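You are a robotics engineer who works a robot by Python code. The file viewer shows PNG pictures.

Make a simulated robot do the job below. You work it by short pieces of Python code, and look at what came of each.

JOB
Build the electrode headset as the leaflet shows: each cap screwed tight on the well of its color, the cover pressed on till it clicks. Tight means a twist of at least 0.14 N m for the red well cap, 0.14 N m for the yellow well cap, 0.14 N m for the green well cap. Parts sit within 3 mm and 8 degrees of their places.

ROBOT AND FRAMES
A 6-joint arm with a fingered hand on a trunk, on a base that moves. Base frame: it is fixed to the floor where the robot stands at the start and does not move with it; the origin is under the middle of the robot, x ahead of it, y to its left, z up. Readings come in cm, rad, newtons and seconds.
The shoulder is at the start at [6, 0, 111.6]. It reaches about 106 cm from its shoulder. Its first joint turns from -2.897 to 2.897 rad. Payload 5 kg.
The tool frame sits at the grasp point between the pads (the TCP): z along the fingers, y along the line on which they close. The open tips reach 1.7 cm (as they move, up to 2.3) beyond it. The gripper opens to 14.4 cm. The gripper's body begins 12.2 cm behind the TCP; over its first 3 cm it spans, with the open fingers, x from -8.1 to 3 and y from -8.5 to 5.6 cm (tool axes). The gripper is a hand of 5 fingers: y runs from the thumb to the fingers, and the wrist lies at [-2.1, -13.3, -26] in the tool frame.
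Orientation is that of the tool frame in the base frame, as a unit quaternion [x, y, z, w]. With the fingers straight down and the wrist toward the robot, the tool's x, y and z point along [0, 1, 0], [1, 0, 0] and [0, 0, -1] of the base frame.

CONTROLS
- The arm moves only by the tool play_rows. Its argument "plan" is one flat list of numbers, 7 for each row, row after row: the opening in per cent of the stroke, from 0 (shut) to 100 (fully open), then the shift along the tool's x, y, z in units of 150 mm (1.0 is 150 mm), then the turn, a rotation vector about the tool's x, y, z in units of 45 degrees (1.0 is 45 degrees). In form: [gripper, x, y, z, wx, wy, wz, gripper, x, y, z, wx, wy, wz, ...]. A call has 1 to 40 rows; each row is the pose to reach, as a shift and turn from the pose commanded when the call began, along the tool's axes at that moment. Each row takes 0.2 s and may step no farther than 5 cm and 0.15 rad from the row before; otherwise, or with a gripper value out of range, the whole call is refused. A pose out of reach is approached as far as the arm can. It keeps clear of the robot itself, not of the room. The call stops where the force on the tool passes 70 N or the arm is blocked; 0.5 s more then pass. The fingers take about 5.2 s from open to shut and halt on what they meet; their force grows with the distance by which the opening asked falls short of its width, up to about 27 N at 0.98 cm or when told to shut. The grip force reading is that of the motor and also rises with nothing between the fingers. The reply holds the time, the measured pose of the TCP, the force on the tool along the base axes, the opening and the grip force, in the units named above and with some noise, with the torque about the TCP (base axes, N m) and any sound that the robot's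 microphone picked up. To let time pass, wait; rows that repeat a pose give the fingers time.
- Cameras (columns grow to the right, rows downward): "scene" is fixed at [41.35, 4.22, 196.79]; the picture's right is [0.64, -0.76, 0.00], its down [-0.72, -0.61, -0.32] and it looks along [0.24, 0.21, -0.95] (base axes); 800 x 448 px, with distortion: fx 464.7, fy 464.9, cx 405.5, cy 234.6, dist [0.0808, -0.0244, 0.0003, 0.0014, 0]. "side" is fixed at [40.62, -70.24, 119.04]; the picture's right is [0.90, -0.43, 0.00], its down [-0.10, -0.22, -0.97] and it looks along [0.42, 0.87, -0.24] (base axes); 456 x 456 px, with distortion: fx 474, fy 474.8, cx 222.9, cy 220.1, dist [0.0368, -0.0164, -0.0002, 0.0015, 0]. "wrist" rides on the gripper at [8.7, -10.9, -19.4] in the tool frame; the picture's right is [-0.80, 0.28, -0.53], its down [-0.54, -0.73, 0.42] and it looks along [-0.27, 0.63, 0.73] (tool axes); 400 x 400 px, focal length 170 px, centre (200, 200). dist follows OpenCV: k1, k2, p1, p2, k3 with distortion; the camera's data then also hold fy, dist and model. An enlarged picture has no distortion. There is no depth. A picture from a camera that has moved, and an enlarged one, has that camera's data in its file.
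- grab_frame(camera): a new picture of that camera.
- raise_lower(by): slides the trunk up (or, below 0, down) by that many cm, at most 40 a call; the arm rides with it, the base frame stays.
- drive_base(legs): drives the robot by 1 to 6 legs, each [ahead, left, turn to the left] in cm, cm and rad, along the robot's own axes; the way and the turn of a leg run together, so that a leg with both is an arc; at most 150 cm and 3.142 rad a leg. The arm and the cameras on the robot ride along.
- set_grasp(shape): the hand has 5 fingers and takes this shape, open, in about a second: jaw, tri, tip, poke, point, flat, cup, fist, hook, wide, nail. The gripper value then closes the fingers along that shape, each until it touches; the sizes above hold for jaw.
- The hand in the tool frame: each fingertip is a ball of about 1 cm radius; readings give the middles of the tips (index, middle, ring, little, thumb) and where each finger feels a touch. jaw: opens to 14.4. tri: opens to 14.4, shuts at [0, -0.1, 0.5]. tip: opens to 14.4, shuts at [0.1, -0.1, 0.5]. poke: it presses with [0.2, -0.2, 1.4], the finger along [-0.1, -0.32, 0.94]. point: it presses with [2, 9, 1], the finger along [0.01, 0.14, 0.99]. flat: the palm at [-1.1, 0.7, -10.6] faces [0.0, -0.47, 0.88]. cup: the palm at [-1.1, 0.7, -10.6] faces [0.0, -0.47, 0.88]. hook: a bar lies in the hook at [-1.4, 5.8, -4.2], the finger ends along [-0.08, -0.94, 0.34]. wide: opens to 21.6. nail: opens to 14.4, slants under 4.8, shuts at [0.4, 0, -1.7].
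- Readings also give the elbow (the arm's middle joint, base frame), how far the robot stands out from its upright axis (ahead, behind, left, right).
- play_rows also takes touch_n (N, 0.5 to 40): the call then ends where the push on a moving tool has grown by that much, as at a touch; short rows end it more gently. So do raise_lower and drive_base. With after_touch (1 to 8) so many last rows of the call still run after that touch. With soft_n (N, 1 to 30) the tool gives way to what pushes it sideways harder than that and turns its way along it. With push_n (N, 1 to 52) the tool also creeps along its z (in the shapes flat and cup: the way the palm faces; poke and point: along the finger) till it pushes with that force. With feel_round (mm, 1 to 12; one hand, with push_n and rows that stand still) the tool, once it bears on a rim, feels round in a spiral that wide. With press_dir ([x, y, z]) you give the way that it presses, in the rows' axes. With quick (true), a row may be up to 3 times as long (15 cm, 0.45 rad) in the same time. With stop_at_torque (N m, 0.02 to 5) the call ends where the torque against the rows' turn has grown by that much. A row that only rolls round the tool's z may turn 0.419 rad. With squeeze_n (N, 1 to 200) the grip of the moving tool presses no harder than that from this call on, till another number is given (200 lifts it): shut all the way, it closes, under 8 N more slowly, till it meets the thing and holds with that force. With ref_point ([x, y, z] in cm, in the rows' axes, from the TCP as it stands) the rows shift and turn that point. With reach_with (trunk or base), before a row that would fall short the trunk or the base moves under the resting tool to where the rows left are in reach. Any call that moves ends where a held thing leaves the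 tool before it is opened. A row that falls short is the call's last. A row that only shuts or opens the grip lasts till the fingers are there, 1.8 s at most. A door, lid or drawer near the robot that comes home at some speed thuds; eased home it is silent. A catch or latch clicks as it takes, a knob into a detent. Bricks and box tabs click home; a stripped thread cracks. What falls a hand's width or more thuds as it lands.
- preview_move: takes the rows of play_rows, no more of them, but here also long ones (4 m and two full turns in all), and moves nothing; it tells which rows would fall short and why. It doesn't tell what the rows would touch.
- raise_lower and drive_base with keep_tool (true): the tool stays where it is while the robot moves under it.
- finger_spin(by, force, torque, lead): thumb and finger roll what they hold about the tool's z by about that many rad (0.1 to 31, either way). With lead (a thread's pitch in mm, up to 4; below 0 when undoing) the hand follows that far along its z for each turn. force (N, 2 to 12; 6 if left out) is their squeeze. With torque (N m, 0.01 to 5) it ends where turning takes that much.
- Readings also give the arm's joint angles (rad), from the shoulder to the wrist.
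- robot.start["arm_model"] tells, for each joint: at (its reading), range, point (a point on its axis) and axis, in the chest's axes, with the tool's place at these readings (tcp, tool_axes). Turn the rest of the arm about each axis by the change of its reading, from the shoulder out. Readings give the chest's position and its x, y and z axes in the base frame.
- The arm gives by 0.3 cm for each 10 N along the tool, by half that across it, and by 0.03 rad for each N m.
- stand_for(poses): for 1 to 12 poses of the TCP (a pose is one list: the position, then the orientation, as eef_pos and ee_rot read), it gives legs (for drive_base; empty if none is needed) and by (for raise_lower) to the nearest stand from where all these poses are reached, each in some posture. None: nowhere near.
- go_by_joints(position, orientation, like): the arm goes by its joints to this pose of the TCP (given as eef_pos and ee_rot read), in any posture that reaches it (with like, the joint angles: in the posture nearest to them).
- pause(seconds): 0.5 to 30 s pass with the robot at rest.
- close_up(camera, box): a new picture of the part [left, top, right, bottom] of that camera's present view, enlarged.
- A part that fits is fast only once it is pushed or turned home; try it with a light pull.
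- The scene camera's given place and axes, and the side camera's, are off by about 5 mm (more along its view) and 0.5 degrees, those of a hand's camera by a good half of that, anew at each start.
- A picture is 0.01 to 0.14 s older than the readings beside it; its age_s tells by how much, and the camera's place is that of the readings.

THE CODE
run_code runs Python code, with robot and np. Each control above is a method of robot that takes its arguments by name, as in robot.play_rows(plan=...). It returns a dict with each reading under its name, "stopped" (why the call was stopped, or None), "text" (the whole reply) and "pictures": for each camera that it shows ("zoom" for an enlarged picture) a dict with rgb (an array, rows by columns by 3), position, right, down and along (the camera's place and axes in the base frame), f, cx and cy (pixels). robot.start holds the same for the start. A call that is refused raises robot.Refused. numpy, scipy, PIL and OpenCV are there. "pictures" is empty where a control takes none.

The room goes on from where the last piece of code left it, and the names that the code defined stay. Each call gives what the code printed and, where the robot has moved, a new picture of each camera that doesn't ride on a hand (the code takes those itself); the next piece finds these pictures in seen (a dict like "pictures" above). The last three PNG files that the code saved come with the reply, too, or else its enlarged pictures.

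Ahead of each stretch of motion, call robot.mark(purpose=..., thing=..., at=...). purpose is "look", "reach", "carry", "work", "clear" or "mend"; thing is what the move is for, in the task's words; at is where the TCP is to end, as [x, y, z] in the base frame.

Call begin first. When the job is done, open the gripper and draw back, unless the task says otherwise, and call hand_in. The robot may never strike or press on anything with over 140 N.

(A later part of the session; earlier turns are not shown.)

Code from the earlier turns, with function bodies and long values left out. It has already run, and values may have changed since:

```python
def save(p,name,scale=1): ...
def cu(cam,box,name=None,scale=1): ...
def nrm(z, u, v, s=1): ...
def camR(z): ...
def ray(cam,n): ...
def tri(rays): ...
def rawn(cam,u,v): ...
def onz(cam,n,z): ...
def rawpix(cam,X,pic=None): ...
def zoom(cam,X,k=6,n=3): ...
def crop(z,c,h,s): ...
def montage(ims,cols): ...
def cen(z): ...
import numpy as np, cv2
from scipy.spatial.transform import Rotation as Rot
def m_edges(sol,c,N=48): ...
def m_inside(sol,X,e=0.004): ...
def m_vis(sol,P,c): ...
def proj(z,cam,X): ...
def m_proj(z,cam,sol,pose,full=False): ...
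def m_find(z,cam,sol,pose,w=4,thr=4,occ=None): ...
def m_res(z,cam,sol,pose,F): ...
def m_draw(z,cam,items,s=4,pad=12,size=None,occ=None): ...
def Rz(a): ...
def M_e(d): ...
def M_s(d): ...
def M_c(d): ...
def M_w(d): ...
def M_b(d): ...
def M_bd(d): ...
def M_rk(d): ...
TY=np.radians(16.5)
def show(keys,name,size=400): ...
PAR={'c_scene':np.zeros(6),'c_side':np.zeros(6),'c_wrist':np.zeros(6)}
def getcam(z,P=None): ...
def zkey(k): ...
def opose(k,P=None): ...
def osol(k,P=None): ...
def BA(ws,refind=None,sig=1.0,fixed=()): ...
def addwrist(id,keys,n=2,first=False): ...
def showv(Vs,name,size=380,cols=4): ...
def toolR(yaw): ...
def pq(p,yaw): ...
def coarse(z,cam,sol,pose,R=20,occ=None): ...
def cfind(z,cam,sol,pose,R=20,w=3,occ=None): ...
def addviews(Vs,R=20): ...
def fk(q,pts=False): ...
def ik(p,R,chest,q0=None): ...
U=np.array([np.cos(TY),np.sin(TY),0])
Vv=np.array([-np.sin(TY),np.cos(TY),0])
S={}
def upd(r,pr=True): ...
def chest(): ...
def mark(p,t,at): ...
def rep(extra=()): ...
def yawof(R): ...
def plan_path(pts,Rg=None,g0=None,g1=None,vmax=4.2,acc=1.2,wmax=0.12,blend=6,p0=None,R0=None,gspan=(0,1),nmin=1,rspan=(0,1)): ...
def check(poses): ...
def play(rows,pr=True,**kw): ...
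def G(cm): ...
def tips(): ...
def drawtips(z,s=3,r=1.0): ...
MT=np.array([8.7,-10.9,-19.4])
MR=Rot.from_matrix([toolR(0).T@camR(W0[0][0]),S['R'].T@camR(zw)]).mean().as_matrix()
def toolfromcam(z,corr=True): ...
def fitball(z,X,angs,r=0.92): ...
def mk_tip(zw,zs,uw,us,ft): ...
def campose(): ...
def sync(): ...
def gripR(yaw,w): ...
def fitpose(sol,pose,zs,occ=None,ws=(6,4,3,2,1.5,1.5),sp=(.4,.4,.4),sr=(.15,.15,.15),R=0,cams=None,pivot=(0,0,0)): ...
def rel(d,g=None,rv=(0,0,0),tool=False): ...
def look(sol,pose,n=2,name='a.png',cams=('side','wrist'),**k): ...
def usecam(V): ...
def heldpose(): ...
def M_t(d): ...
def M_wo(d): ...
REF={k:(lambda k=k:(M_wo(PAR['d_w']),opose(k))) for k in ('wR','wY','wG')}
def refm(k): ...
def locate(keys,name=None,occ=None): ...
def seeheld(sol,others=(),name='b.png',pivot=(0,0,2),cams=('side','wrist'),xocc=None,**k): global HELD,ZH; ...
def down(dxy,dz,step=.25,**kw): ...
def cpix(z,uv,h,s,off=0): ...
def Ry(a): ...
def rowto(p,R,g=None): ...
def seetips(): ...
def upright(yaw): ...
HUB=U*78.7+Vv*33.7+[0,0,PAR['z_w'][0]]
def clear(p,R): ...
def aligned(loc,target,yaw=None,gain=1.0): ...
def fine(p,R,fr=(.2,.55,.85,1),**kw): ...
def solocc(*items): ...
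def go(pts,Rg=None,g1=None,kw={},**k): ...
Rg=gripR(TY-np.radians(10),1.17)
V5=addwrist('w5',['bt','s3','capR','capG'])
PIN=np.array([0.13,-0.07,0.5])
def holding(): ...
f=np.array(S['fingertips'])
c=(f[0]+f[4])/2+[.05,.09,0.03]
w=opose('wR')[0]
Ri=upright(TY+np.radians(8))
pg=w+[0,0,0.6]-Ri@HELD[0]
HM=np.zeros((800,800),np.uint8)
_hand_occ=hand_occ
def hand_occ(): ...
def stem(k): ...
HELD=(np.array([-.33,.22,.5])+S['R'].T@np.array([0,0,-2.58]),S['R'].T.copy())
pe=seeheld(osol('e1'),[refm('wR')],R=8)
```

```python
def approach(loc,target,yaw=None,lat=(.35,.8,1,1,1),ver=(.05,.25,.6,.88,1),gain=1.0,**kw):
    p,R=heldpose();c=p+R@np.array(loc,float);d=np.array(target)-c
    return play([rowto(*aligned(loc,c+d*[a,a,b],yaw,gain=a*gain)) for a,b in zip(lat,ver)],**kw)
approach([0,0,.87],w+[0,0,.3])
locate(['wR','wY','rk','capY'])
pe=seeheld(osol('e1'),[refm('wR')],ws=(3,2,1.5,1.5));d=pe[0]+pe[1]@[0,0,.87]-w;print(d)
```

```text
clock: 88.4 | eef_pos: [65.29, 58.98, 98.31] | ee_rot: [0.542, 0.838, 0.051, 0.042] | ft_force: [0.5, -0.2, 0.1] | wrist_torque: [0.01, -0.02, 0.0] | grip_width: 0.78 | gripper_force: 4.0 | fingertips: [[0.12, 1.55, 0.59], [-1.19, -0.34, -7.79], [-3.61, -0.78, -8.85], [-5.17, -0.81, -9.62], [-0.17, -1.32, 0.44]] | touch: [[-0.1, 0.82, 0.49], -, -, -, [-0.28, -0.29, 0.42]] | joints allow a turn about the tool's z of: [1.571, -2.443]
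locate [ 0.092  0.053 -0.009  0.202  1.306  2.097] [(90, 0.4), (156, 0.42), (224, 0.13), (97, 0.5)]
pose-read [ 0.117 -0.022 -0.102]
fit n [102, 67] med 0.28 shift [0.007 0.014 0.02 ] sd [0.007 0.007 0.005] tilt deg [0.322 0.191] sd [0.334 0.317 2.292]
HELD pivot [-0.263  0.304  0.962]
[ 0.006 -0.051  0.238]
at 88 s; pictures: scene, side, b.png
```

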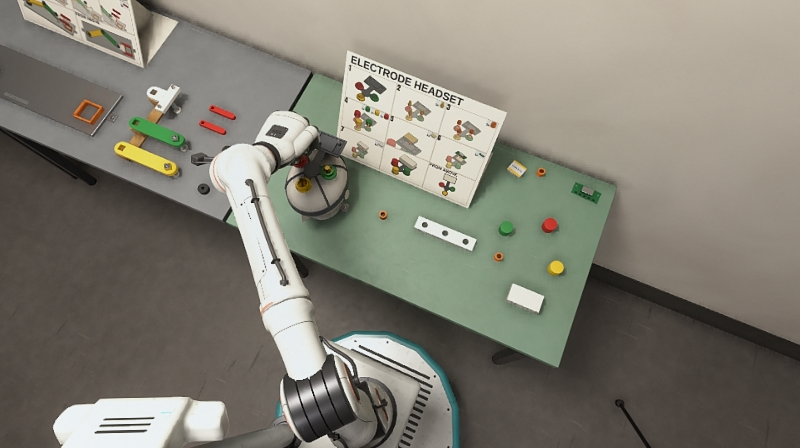

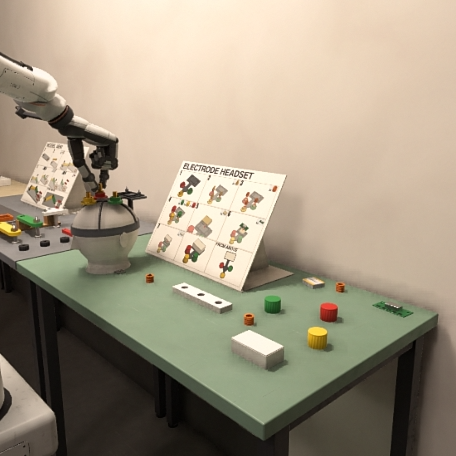

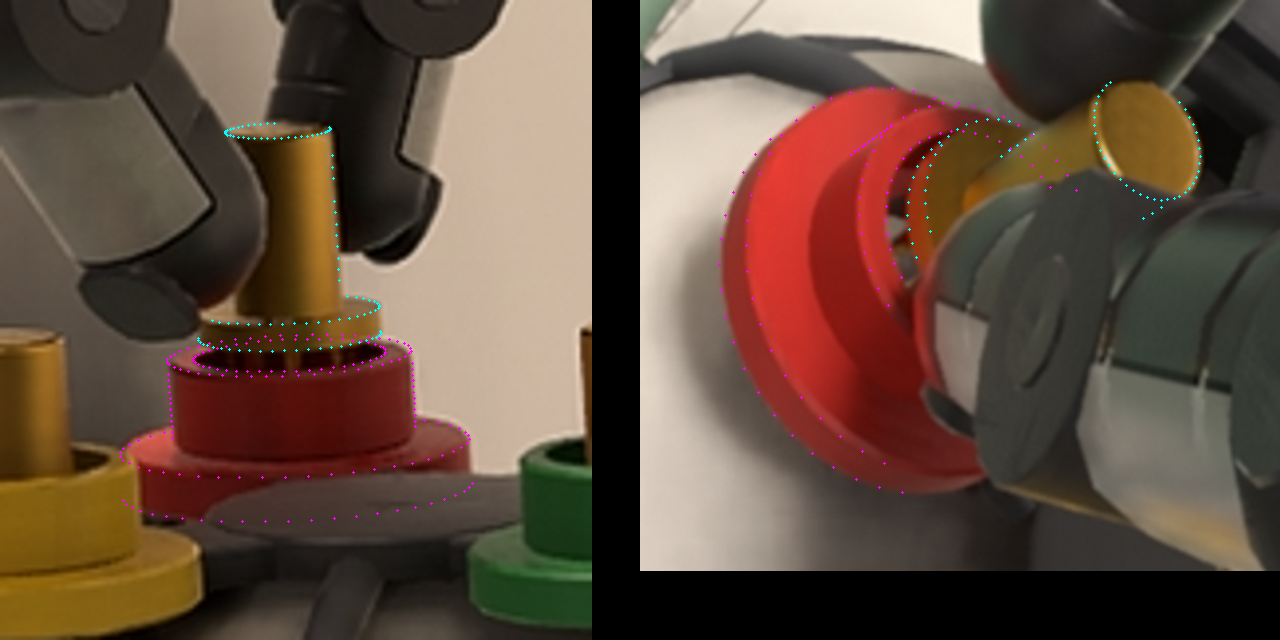

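```python
down(-d[:2],.8,step=.15,touch_n=2)
locate(['wR','wY','rk','capY'])
pe=seeheld(osol('e1'),[refm('wR')],xocc=solocc(refm('wR')));d=pe[0]+pe[1]@[0,0,.87]-w;print(d)
```

```text
clock: 89.9 | eef_pos: [65.38, 58.96, 97.63] | ee_rot: [0.541, 0.838, 0.051, 0.042] | ft_force: [0.4, -0.2, 0.7] | wrist_torque: [0.01, -0.02, 0.01] | grip_width: 0.78 | gripper_force: 3.9 | fingertips: [[0.12, 1.55, 0.59], [-1.19, -0.34, -7.79], [-3.61, -0.78, -8.85], [-5.17, -0.81, -9.62], [-0.17, -1.32, 0.44]] | touch: [[-0.07, 0.8, 0.5], -, -, -, [-0.31, -0.37, 0.52]] | joints allow a turn about the tool's z of: [1.571, -2.443]
locate [ 0.091  0.054  0.054 -1.729  0.225  0.747] [(81, 0.42), (152, 0.45), (224, 0.09), (97, 0.35)]
pose-read [ 0.015  0.02  -0.046]
fit n [54, 56] med 0.22 shift [ 0.002 -0.004 -0.003] sd [0.009 0.008 0.007] tilt deg [0.305 0.464] sd [0.384 0.375 2.292]
HELD pivot [-0.267  0.305  0.965]
[-0.003 -0.039 -0.389]
at 90 s; pictures: scene, side, b.png
```

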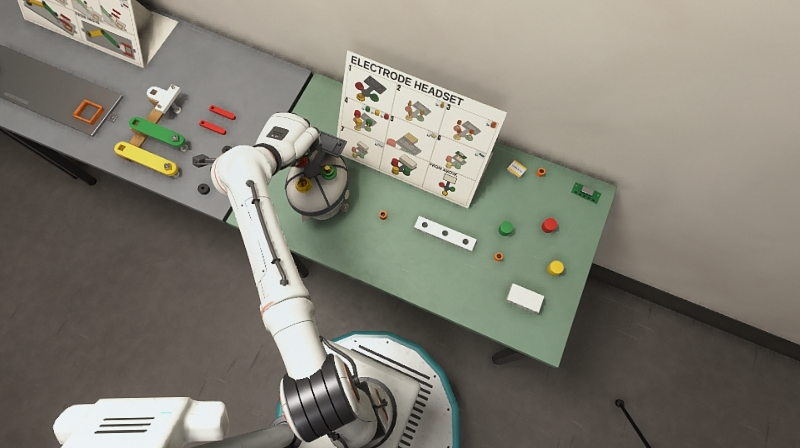

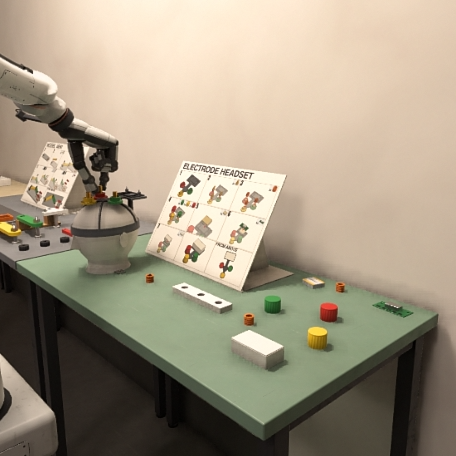

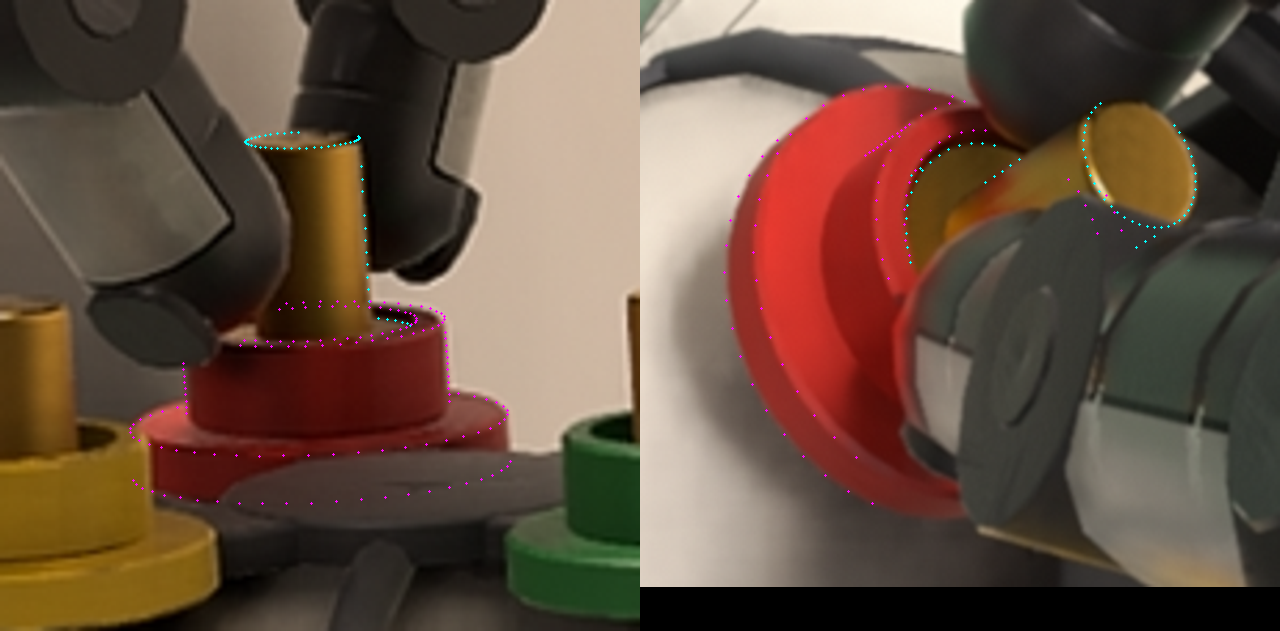

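```python
mark('clear','electrode',S['p']+[0,0,5])
play([rel([0,0,0],G(3.3))])
REF['wR']=(lambda k='wR':(M_wo(PAR['d_w'])+[('cyl',0,.62,-.6,1.4,0,0,'')],opose(k)))
PINS=np.array([0.12,-0.02,0.5])
for y in (0,15,30):
    Rg=gripR(TY+np.radians(y),2);pg=opose('s1')[0]+[0,0,1.47]-Rg@PINS;print(y,ik(pg,Rg,chest(),S['joint angles']))
    rows,poses=plan_path([S['p']+[0,0,5],pg+[0,0,25],pg+[0,0,2.2]],Rg,blend=7,rspan=(.1,.7));check(poses)
save(zoom('side',HUB,n=1),'a.png',2)
```

```text
clock: 91.6 | eef_pos: [65.37, 58.96, 97.63] | ee_rot: [0.541, 0.838, 0.051, 0.042] | ft_force: [-0.9, -0.3, -0.1] | mean force: [0.18, 0.16, 0.05] | wrist_torque: [-0.01, 0.03, 0.0] | grip_width: 3.48 | gripper_force: 0.0 | fingertips: [[0.0, 2.68, 0.63], [-1.25, -0.39, -6.94], [-3.61, -0.77, -8.17], [-5.18, -1.03, -9.03], [-0.02, -2.79, 0.42]] | joints allow a turn about the tool's z of: [1.571, -2.443]
0 (array([-0.392, -0.065,  0.   ,  2.261, -0.827,  0.441,  0.878]), 6.000300968642071e-14)
rows 14 err 0.0 qmin [-0.826 -0.234  1.626 -0.903  0.495  0.25 ] qmax [-0.391  0.024  2.234 -0.584  1.126  0.768] step 0.11
15 (array([-0.289, -0.071,  0.   ,  2.267, -0.144,  0.295,  0.016]), 3.260957681782951e-14)
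rows 14 err 0.0 qmin [-0.826 -0.24   1.627 -0.903  0.365 -0.154] qmax [-0.288  0.024  2.24  -0.148  1.115  0.659] step 0.16
30 (array([-0.191, -0.04 ,  0.   ,  2.234,  0.547,  0.406, -0.98 ]), 7.596911466245294e-14)
rows 14 err 0.0 qmin [-0.826 -0.221  1.627 -0.903  0.462 -0.903] qmax [-0.191  0.024  2.208  0.447  1.103  0.659] step 0.25
at 92 s; pictures: scene, side, a.png
```

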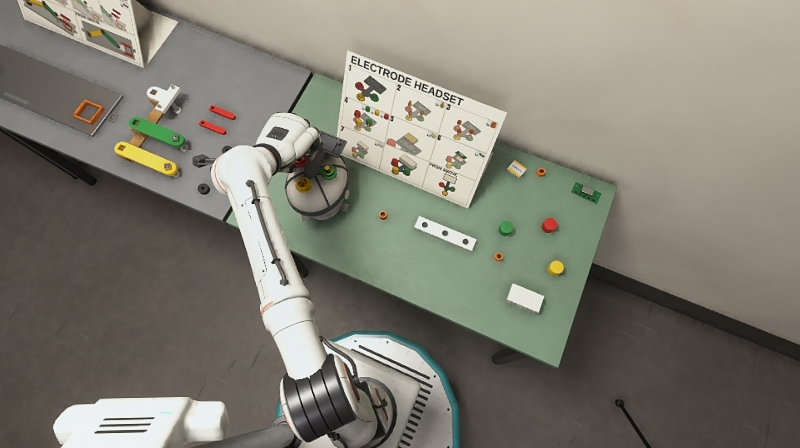

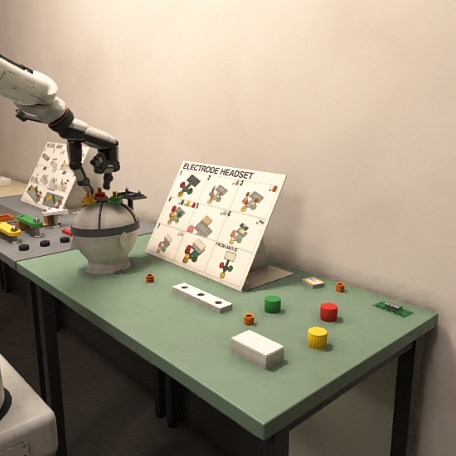

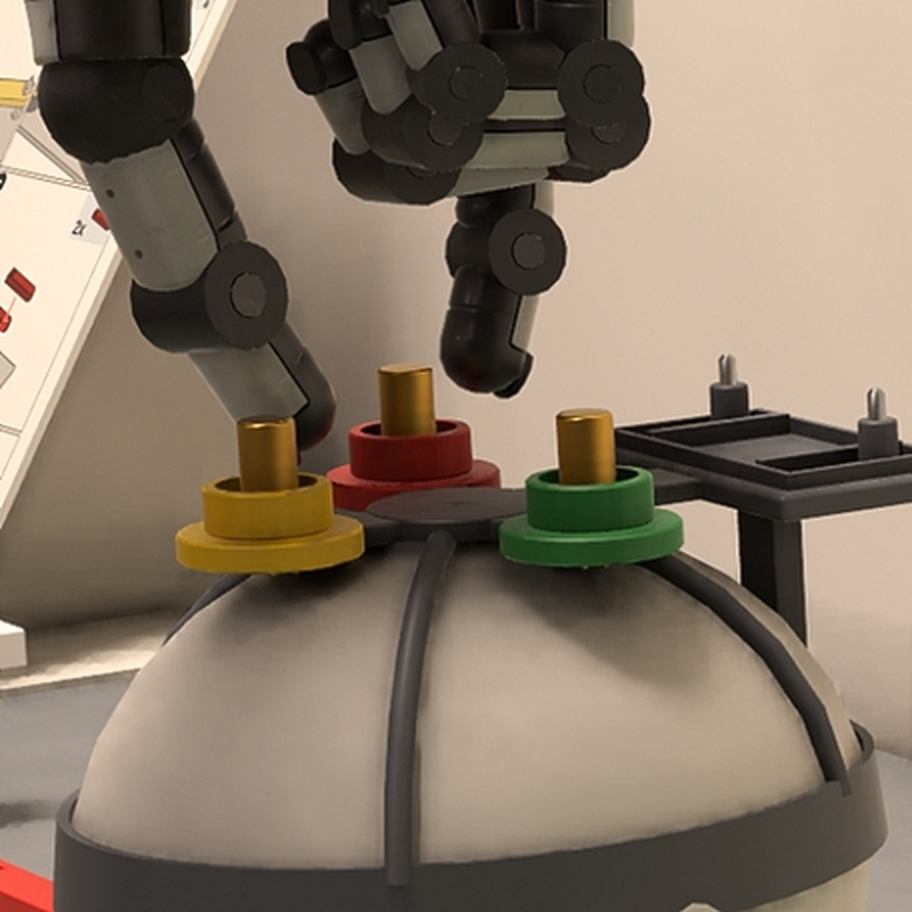

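```python
Rg=gripR(TY,2);pg=opose('s1')[0]+[0,0,1.47]-Rg@PINS
mark('reach','spring',pg)
go([S['p']+[0,0,5.5],pg+[0,0,25.5],pg+[0,0,2.0]],Rg,blend=7,rspan=(.1,.7))
locate(['s1','wY','wG','tray'],'a.png');print(S['p']-pg)
# stems' exact places
STEM={}
zz=[zoom('side',HUB),zoom('scene',HUB)]
for k in ('wR','wY','wG'):
    STEM[k]=fitpose([('cyl',0,.575,0.1,1.37,0,0,'TS')],opose(k),zz,sr=(.005,.005,.005),ws=(2,1.5,1.5))[0];print(k,STEM[k]-opose(k)[0])
montage([m_draw(z,getcam(z),[([('cyl',0,.575,0.1,1.37,0,0,'TS')],(STEM[k],np.eye(3)))],size=300,pad=20) for z in zz for k in STEM],3).save('b.png')
```

```text
rows 15 err 0.0 qmin [-0.826 -0.232  1.608 -0.904  0.49   0.231] qmax [-0.39   0.024  2.237 -0.582  1.137  0.778] step 0.11
clock: 95.1 | eef_pos: [72.97, 39.09, 79.89] | ee_rot: [0.596, 0.802, 0.021, 0.015] | ft_force: [0.0, 0.4, -0.5] | wrist_torque: [-0.02, -0.02, -0.01] | grip_width: 3.65 | gripper_force: 0.1 | fingertips: [[0.5, 2.55, 0.64], [-1.72, -0.47, -6.79], [-3.51, -1.04, -7.87], [-5.06, -1.17, -8.75], [-0.02, -2.79, 0.42]] | joints allow a turn about the tool's z of: [3.491, 0.0]
numpy/_core/fromnumeric.py:3860: RuntimeWarning: Mean of empty slice.
  return _methods._mean(a, axis=axis, dtype=dtype,
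numpy/_core/_methods.py:144: RuntimeWarning: invalid value encountered in scalar divide
  ret = ret.dtype.type(ret / rcount)
locate [-0.018  0.085  0.021 -1.951  0.223  0.289] [(93, 0.12), (0, nan), (64, 0.4), (4, 1.31)]
pose-read [ 0.049 -0.164 -0.186]
[0.124 0.141 1.743]
fit n [47, 71] med 0.56 shift [ 0.012 -0.017 -0.032] sd [0.009 0.013 0.01 ] tilt deg [0.106 0.113] sd [0.275 0.273 0.286]
wR [ 0.012 -0.017 -0.032]
fit n [11, 72] med 0.39 shift [0.058 0.008 0.013] sd [0.01  0.021 0.037] tilt deg [0.057 0.026] sd [0.281 0.272 0.286]
wY [0.058 0.008 0.013]
fit n [7, 72] med 0.41 shift [ 0.01  -0.019 -0.049] sd [0.012 0.016 0.021] tilt deg [0.077 0.049] sd [0.281 0.276 0.286]
wG [ 0.01  -0.019 -0.049]
at 95 s; pictures: scene, side, a.png, b.png
```

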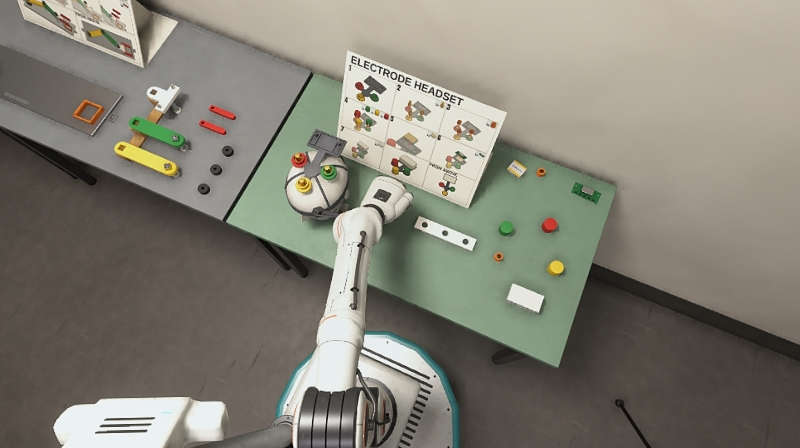

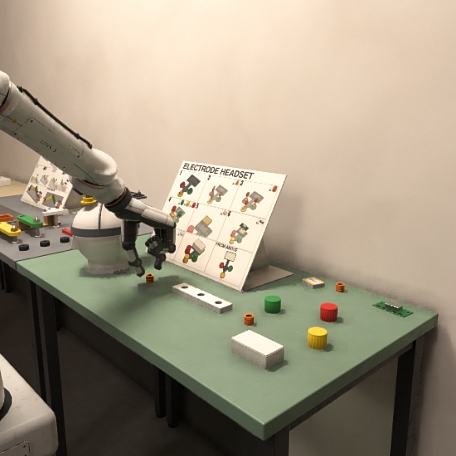

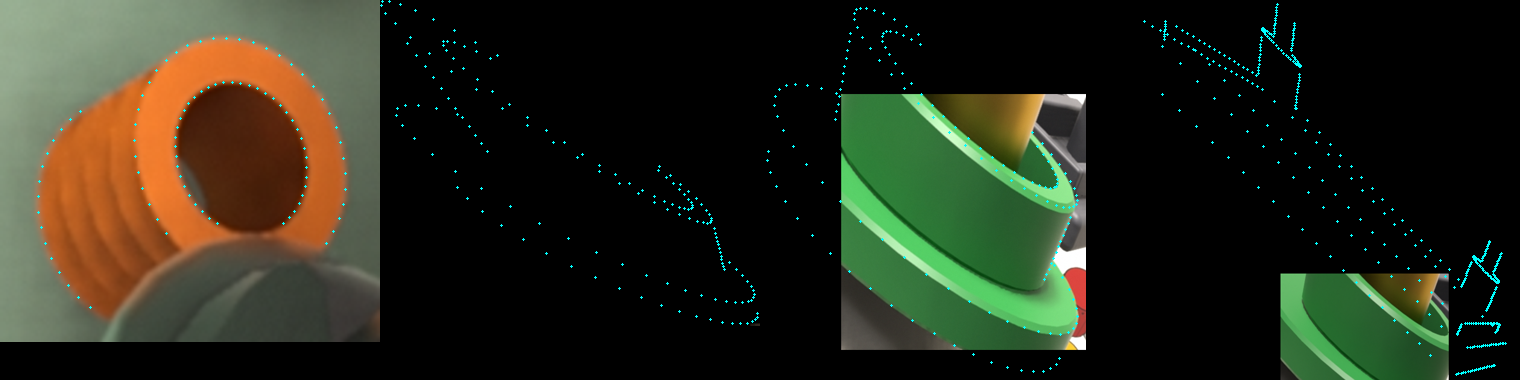

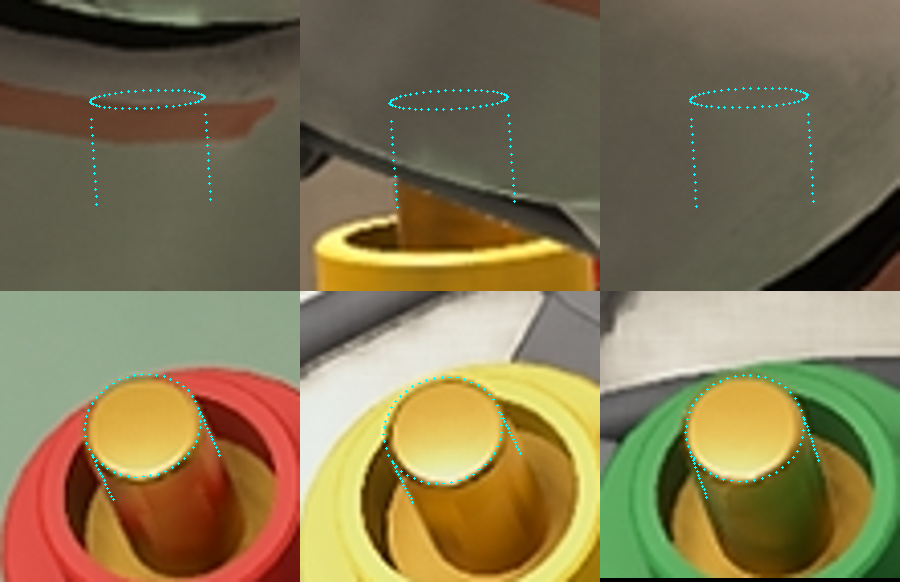

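```python
import warnings;warnings.filterwarnings('ignore')
PINS=np.array([0.24,-0.05,0.5])
pg=opose('s1')[0]+[0,0,1.47]-Rg@PINS
go([pg],Rg,vmax=.7,acc=.3)
locate(['s1']);print(S['R'].T@(opose('s1')[0]+[0,0,1.47]-S['p']),tips()[:,2]-PAR['z_table'])
seetips();
```

```text
clock: 96.4 | eef_pos: [73.0, 38.77, 78.08] | ee_rot: [0.596, 0.803, 0.021, 0.011] | ft_force: [0.2, -0.2, -0.6] | wrist_torque: [0.02, 0.04, -0.02] | grip_width: 3.9 | gripper_force: 0.2 | fingertips: [[0.93, 2.57, 0.58], [-2.03, -0.46, -6.79], [-3.67, -1.01, -7.93], [-5.06, -1.17, -8.75], [-0.02, -2.79, 0.42]] | joints allow a turn about the tool's z of: [3.491, 0.0]
locate [ 0.027  0.091  0.032 -1.183  0.464 -0.119] [(112, 0.16)]
pose-read [ 0.012 -0.08  -0.136]
[ 0.24  -0.104  0.481] [1.497 1.408]
at 97 s; pictures: scene, side, b.png
```

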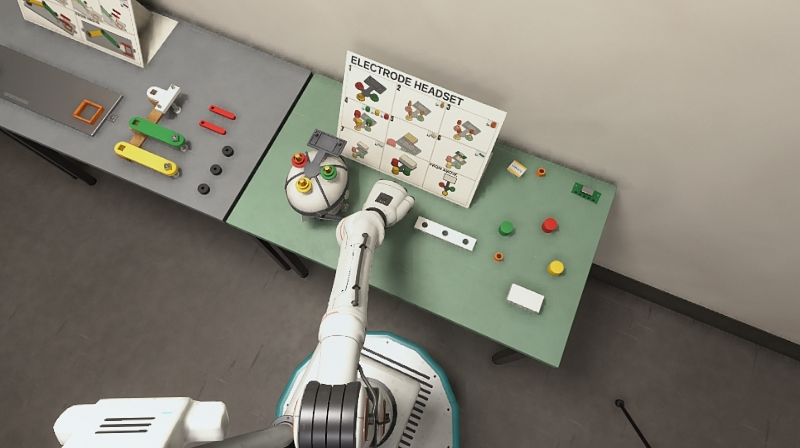

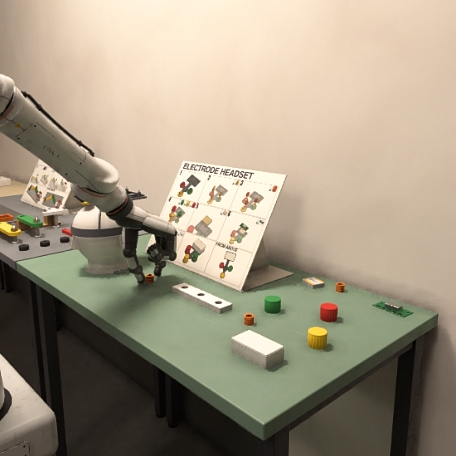

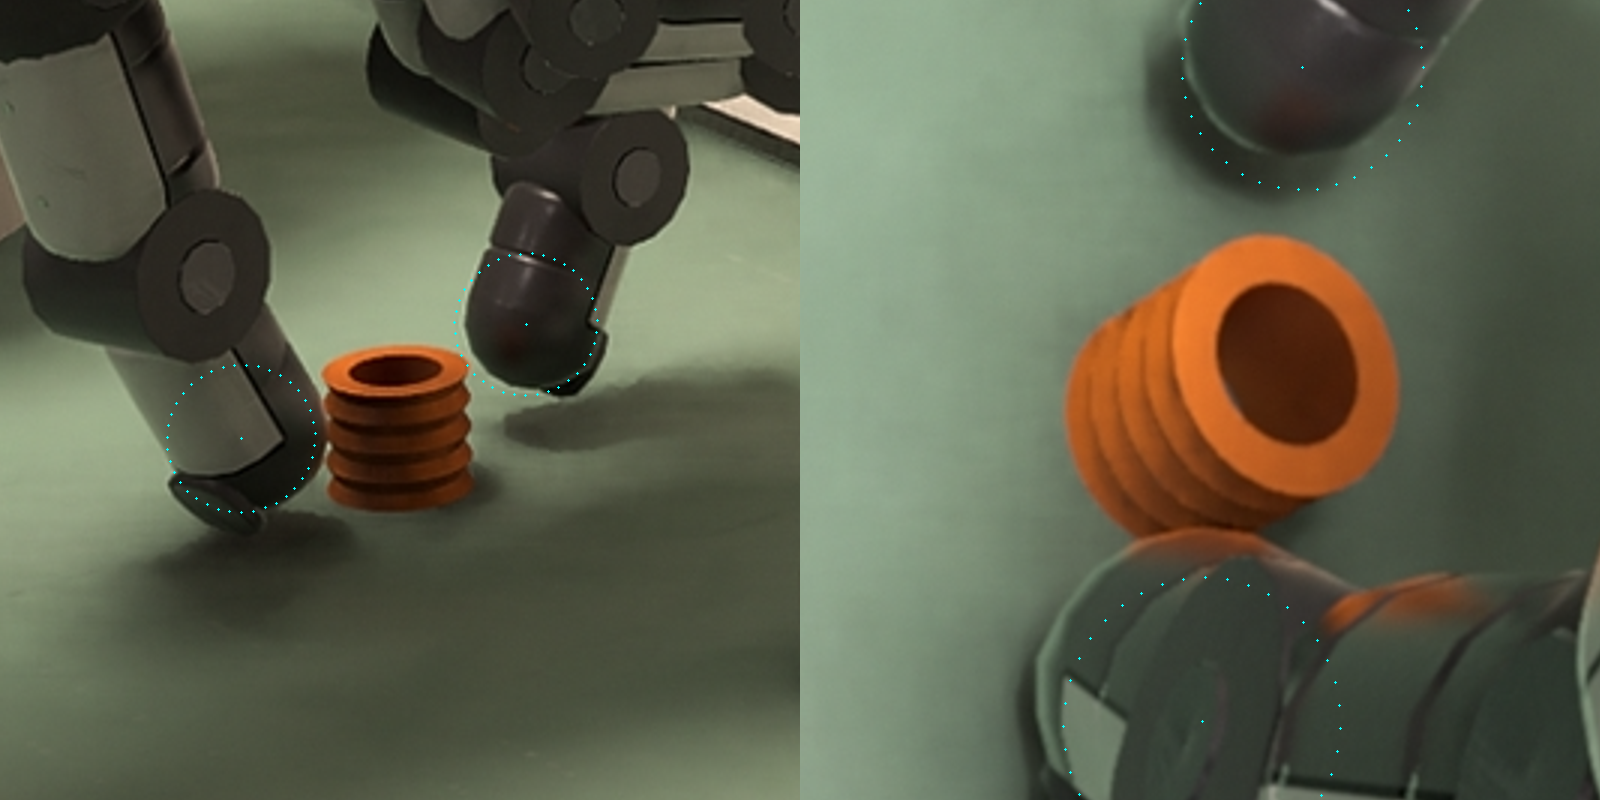

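```python
d=[-0.13,-0.04,-0.02]
play([rel(d,tool=True),rel(d,0,tool=True)],squeeze_n=4);sync()
locate(['s1'][:0]+['wG'])
def touchmid():
    t=S['touch'];return (np.array(t[0],float)+np.array(t[4],float))/2
print(S['touch'])
seetips();
```

```text
clock: 104.5 | eef_pos: [72.9, 38.5, 78.04] | ee_rot: [0.597, 0.802, 0.021, 0.011] | ft_force: [-0.3, -0.7, -0.2] | wrist_torque: [0.02, -0.01, 0.0] | grip_width: 3.01 | gripper_force: 0.0 | fingertips: [[0.17, 4.13, 0.64], [-1.98, -0.78, -6.91], [-3.69, -0.99, -7.91], [-5.19, -1.24, -8.81], [-0.03, -0.8, 0.39]] | joints allow a turn about the tool's z of: [3.491, 0.0]
cam-read [0.104 0.129 0.123] [ 1.262 -0.052 -0.004]
locate [ 0.007  0.034  0.038 -0.377  0.004  0.041] [(9, 0.42)]
pose-read [0.044 0.006 0.002]
[[-0.07, 0.8, 0.5], None, None, None, [-0.31, -0.37, 0.52]]
at 105 s; pictures: scene, side, b.png
```

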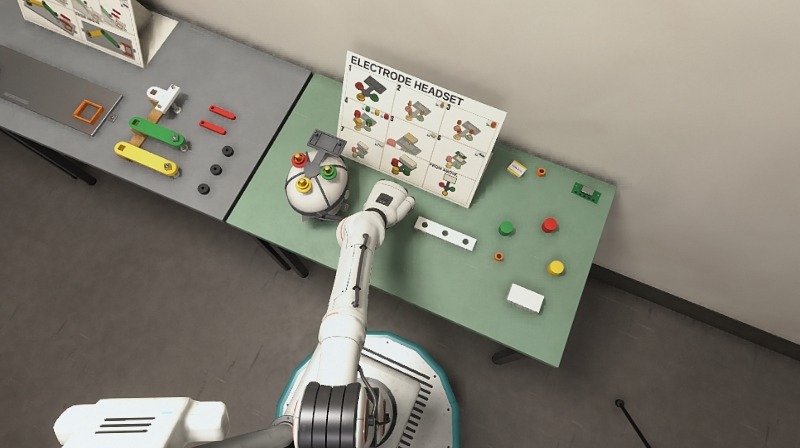

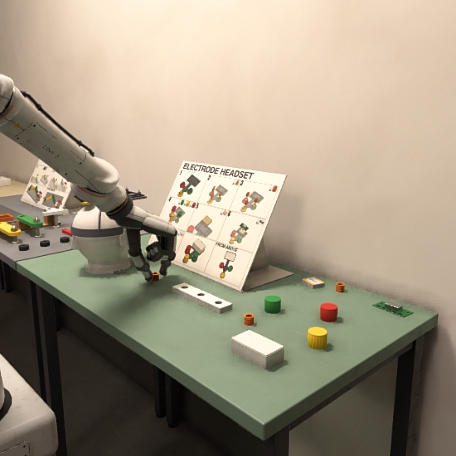

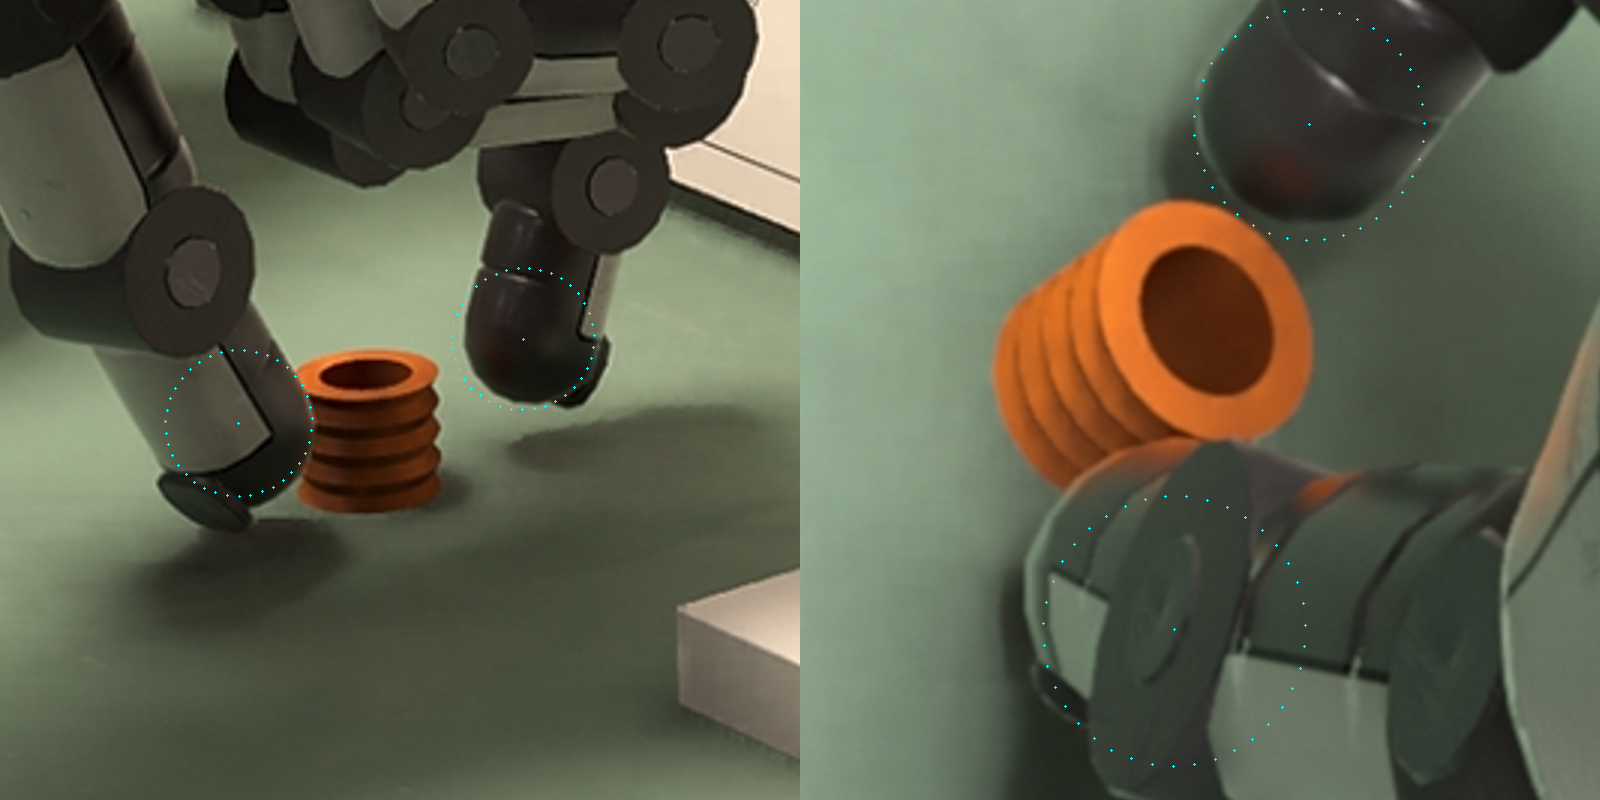

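```python
def upd(r,pr=True):
    if 'eef_pos' in r:
        S.pop('touch',None);S.update(r);S['p']=np.array(r['eef_pos'],float);S['R']=Rot.from_quat(r['ee_rot']).as_matrix()
    if pr=='full': print(r['text'])
    elif pr:
        skip=('joint angles','elbow','trunk','robot x','stands','chest','shape','pictures')
        print(' | '.join(l for l in r['text'].split('\n') if not l.startswith(skip)))
    return r
ps1=opose('s1')[0]+S['R']@[0.35,1.3,0];ps1[2]=PAR['z_table'][0]
mark('mend','spring',ps1+[0,0,2])
g=G(3.6)
play([rel([0,0,.6],g),rel([0,0,1.6],g),rel([0,0,2.3]+.2*U,g),rel([0,0,2.5]+.4*U,g)],squeeze_n=10)
upd(robot.set_grasp(shape='tri'));S['g']=100.;sync()
zz=[zoom('side',ps1),zoom('wrist',ps1)]
p=fitpose(osol('s1'),(ps1,np.eye(3)),zz,R=20,sp=(.5,.5,.03),sr=(.003,.003,.003));ps1=p[0]
montage([m_draw(z,getcam(z),[(osol('s1'),p)],size=400,pad=20) for z in zz],2).save('a.png')
Rg=gripR(TY-np.radians(5),2);pg=ps1+[0,0,1.47]-Rg@[0,.1,.5]
go([pg+[0,0,1.8]],Rg,G(3.0),gspan=(0,.01),nmin=20);sync()
seetips();
```

```text
clock: 106.7 | eef_pos: [73.2, 38.7, 80.64] | ee_rot: [0.597, 0.802, 0.022, 0.011] | ft_force: [-0.2, -0.1, -0.4] | wrist_torque: [0.01, 0.0, 0.01] | grip_width: 4.39 | gripper_force: 0.1 | fingertips: [[0.09, 3.57, 0.59], [-1.87, -0.93, -7.22], [-3.78, -1.08, -7.88], [-5.18, -1.08, -8.77], [0.09, -2.98, 0.39]] | joints allow a turn about the tool's z of: [3.491, 0.0]
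clock: 107.7 | eef_pos: [73.19, 38.71, 80.62] | ee_rot: [0.596, 0.803, 0.021, 0.011] | ft_force: [0.9, 0.5, -0.4] | wrist_torque: [0.0, 0.0, 0.0] | grip_width: 13.88 | gripper_force: 0.1 | fingertips: [[1.23, 7.47, 0.75], [-1.78, 7.53, 0.54], [-3.84, -1.1, -7.73], [-5.18, -1.08, -8.77], [0.03, -8.23, 0.34]]
cam-read [ 0.133 -0.076 -0.107] [-0.207 -1.675  3.892]
fit n [121, 121] med 0.19 shift [ 0.503 -0.043 -0.004] sd [0.006 0.006 0.004] tilt deg [-0.024 -0.011] sd [0.147 0.153 0.172]
rows 20 err 0.0 qmin [-0.415 -0.099  2.181 -0.871  0.491  0.734] qmax [-0.38  -0.037  2.226 -0.724  0.556  0.931] step 0.01
clock: 111.9 | eef_pos: [74.36, 39.53, 79.81] | ee_rot: [0.632, 0.775, 0.015, 0.016] | ft_force: [-0.5, -0.5, -0.5] | wrist_torque: [-0.02, -0.02, 0.01] | grip_width: 2.95 | gripper_force: 0.1 | fingertips: [[1.18, 2.49, 0.62], [-1.32, 2.55, 0.5], [-3.84, -1.1, -7.73], [-5.18, -1.08, -8.77], [-0.06, -2.61, 0.41]] | joints allow a turn about the tool's z of: [3.491, -0.175]
cam-read [ 0.066 -0.013 -0.001] [ 3.698 -3.399  1.847]
at 112 s; pictures: scene, side, a.png, b.png
```

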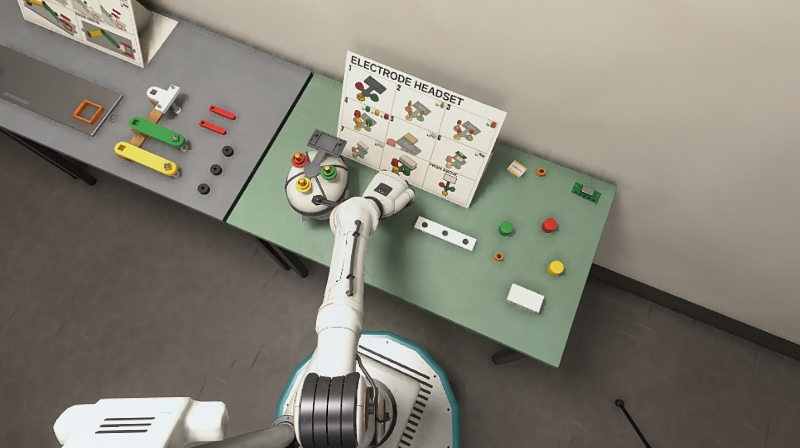

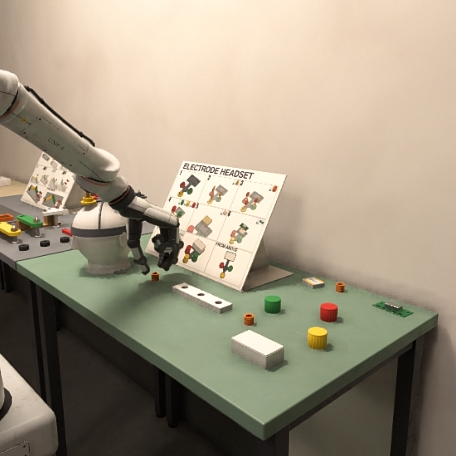

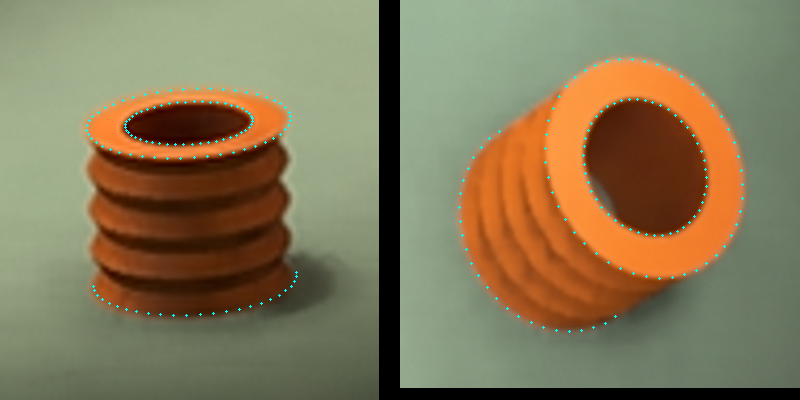

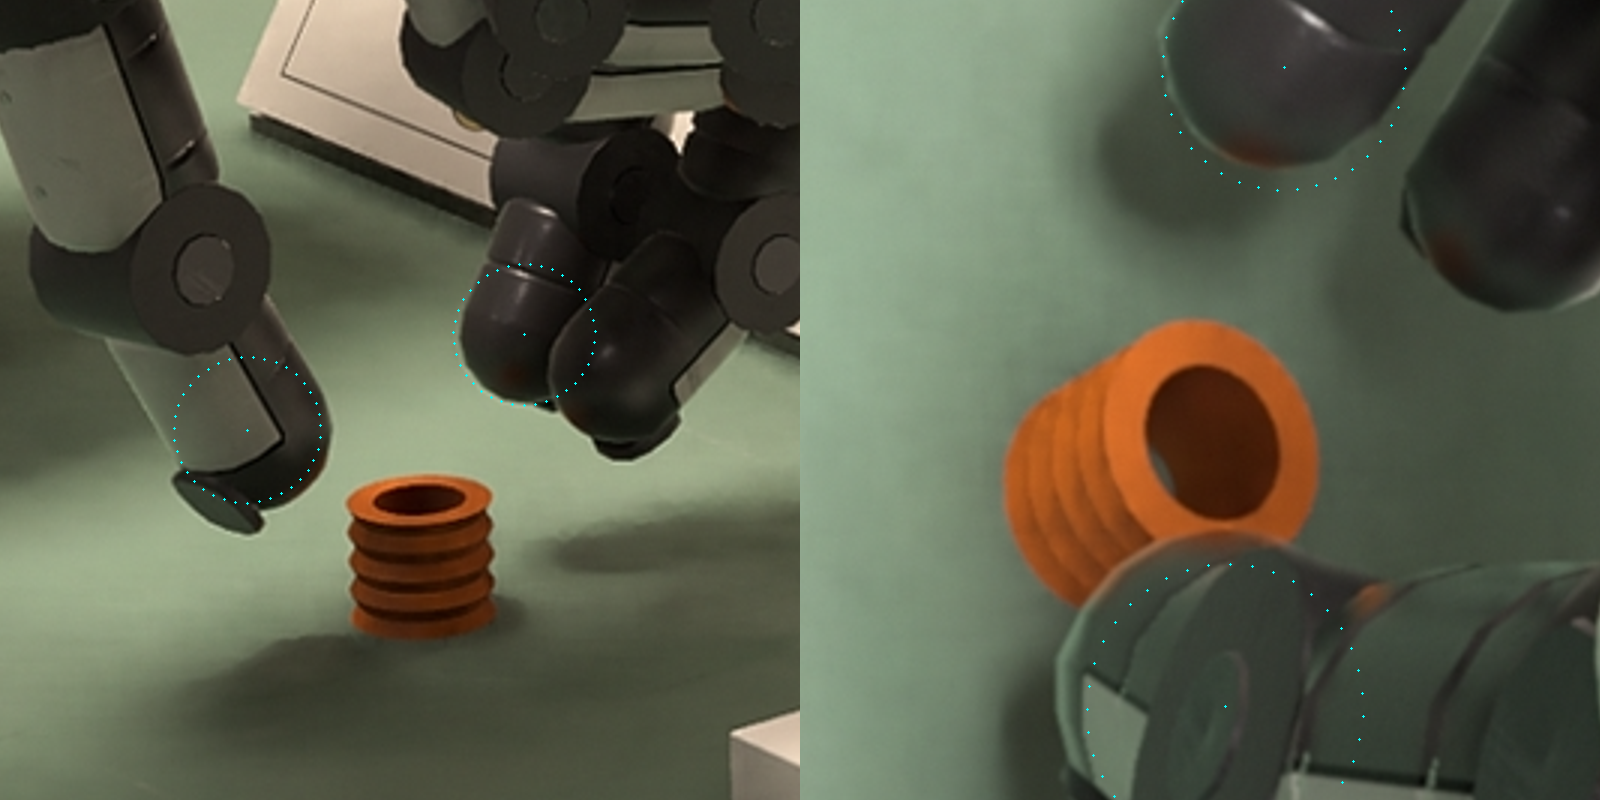

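```python
REF['s1']=lambda:(osol('s1'),(ps1,np.eye(3)))
locate(['s1'])
PINS=np.array([-0.06,0.22,0.48])
pg=ps1+[0,0,1.47]-Rg@PINS
go([pg],Rg,vmax=.7,acc=.3)
locate(['s1']);e=S['R'].T@(ps1+[0,0,1.47]-S['p']);print(e,tips()[:,2]-PAR['z_table'])
f=np.array(S['fingertips'])
if abs(f[0,0]-1.18)<.2 and abs(f[1,0]+1.32)<.2 and np.linalg.norm(e-PINS)<.2:
    play([rel([0,0,0],0)],squeeze_n=5);sync()
seetips();
```

```text
locate [-0.023  0.012  0.043  0.058 -0.307  0.136] [(104, 0.17)]
pose-read [ 0.034  0.004 -0.052]
clock: 113.2 | eef_pos: [74.26, 39.54, 77.92] | ee_rot: [0.632, 0.774, 0.018, 0.014] | ft_force: [0.5, 0.8, 0.8] | wrist_torque: [0.01, 0.02, 0.02] | grip_width: 2.95 | gripper_force: 0.2 | fingertips: [[1.18, 2.49, 0.62], [-1.32, 2.55, 0.5], [-3.84, -1.1, -7.73], [-5.18, -1.08, -8.77], [-0.06, -2.61, 0.41]] | touch: [-, -, -, -, [0.52, -3.1, 1.74]] | joints allow a turn about the tool's z of: [3.491, -0.175]
locate [ 0.072 -0.067  0.04   1.097  1.049 -0.221] [(113, 0.11)]
pose-read [ 0.057  0.018 -0.095]
[-0.033  0.174  0.376] [1.329 1.308]
clock: 114.7 | eef_pos: [74.27, 39.53, 77.92] | ee_rot: [0.632, 0.774, 0.018, 0.014] | ft_force: [0.3, 0.8, -0.3] | mean force: [-0.05, -0.17, 0.29] | wrist_torque: [0.03, 0.01, 0.02] | grip_width: 1.26 | gripper_force: 4.2 | fingertips: [[1.27, 1.39, 0.63], [-1.22, 1.69, 0.51], [-3.48, -0.96, -8.39], [-5.19, -0.99, -9.45], [0.02, -1.7, 0.42]] | touch: [[0.75, 0.77, 0.43], [-0.72, 1.12, 0.56], -, -, [-0.07, -0.78, 0.5]] | joints allow a turn about the tool's z of: [3.491, -0.175]
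cam-read [-0.071  0.043 -0.152] [ 2.096  1.842 -0.479]
at 115 s; pictures: scene, side, b.png
```

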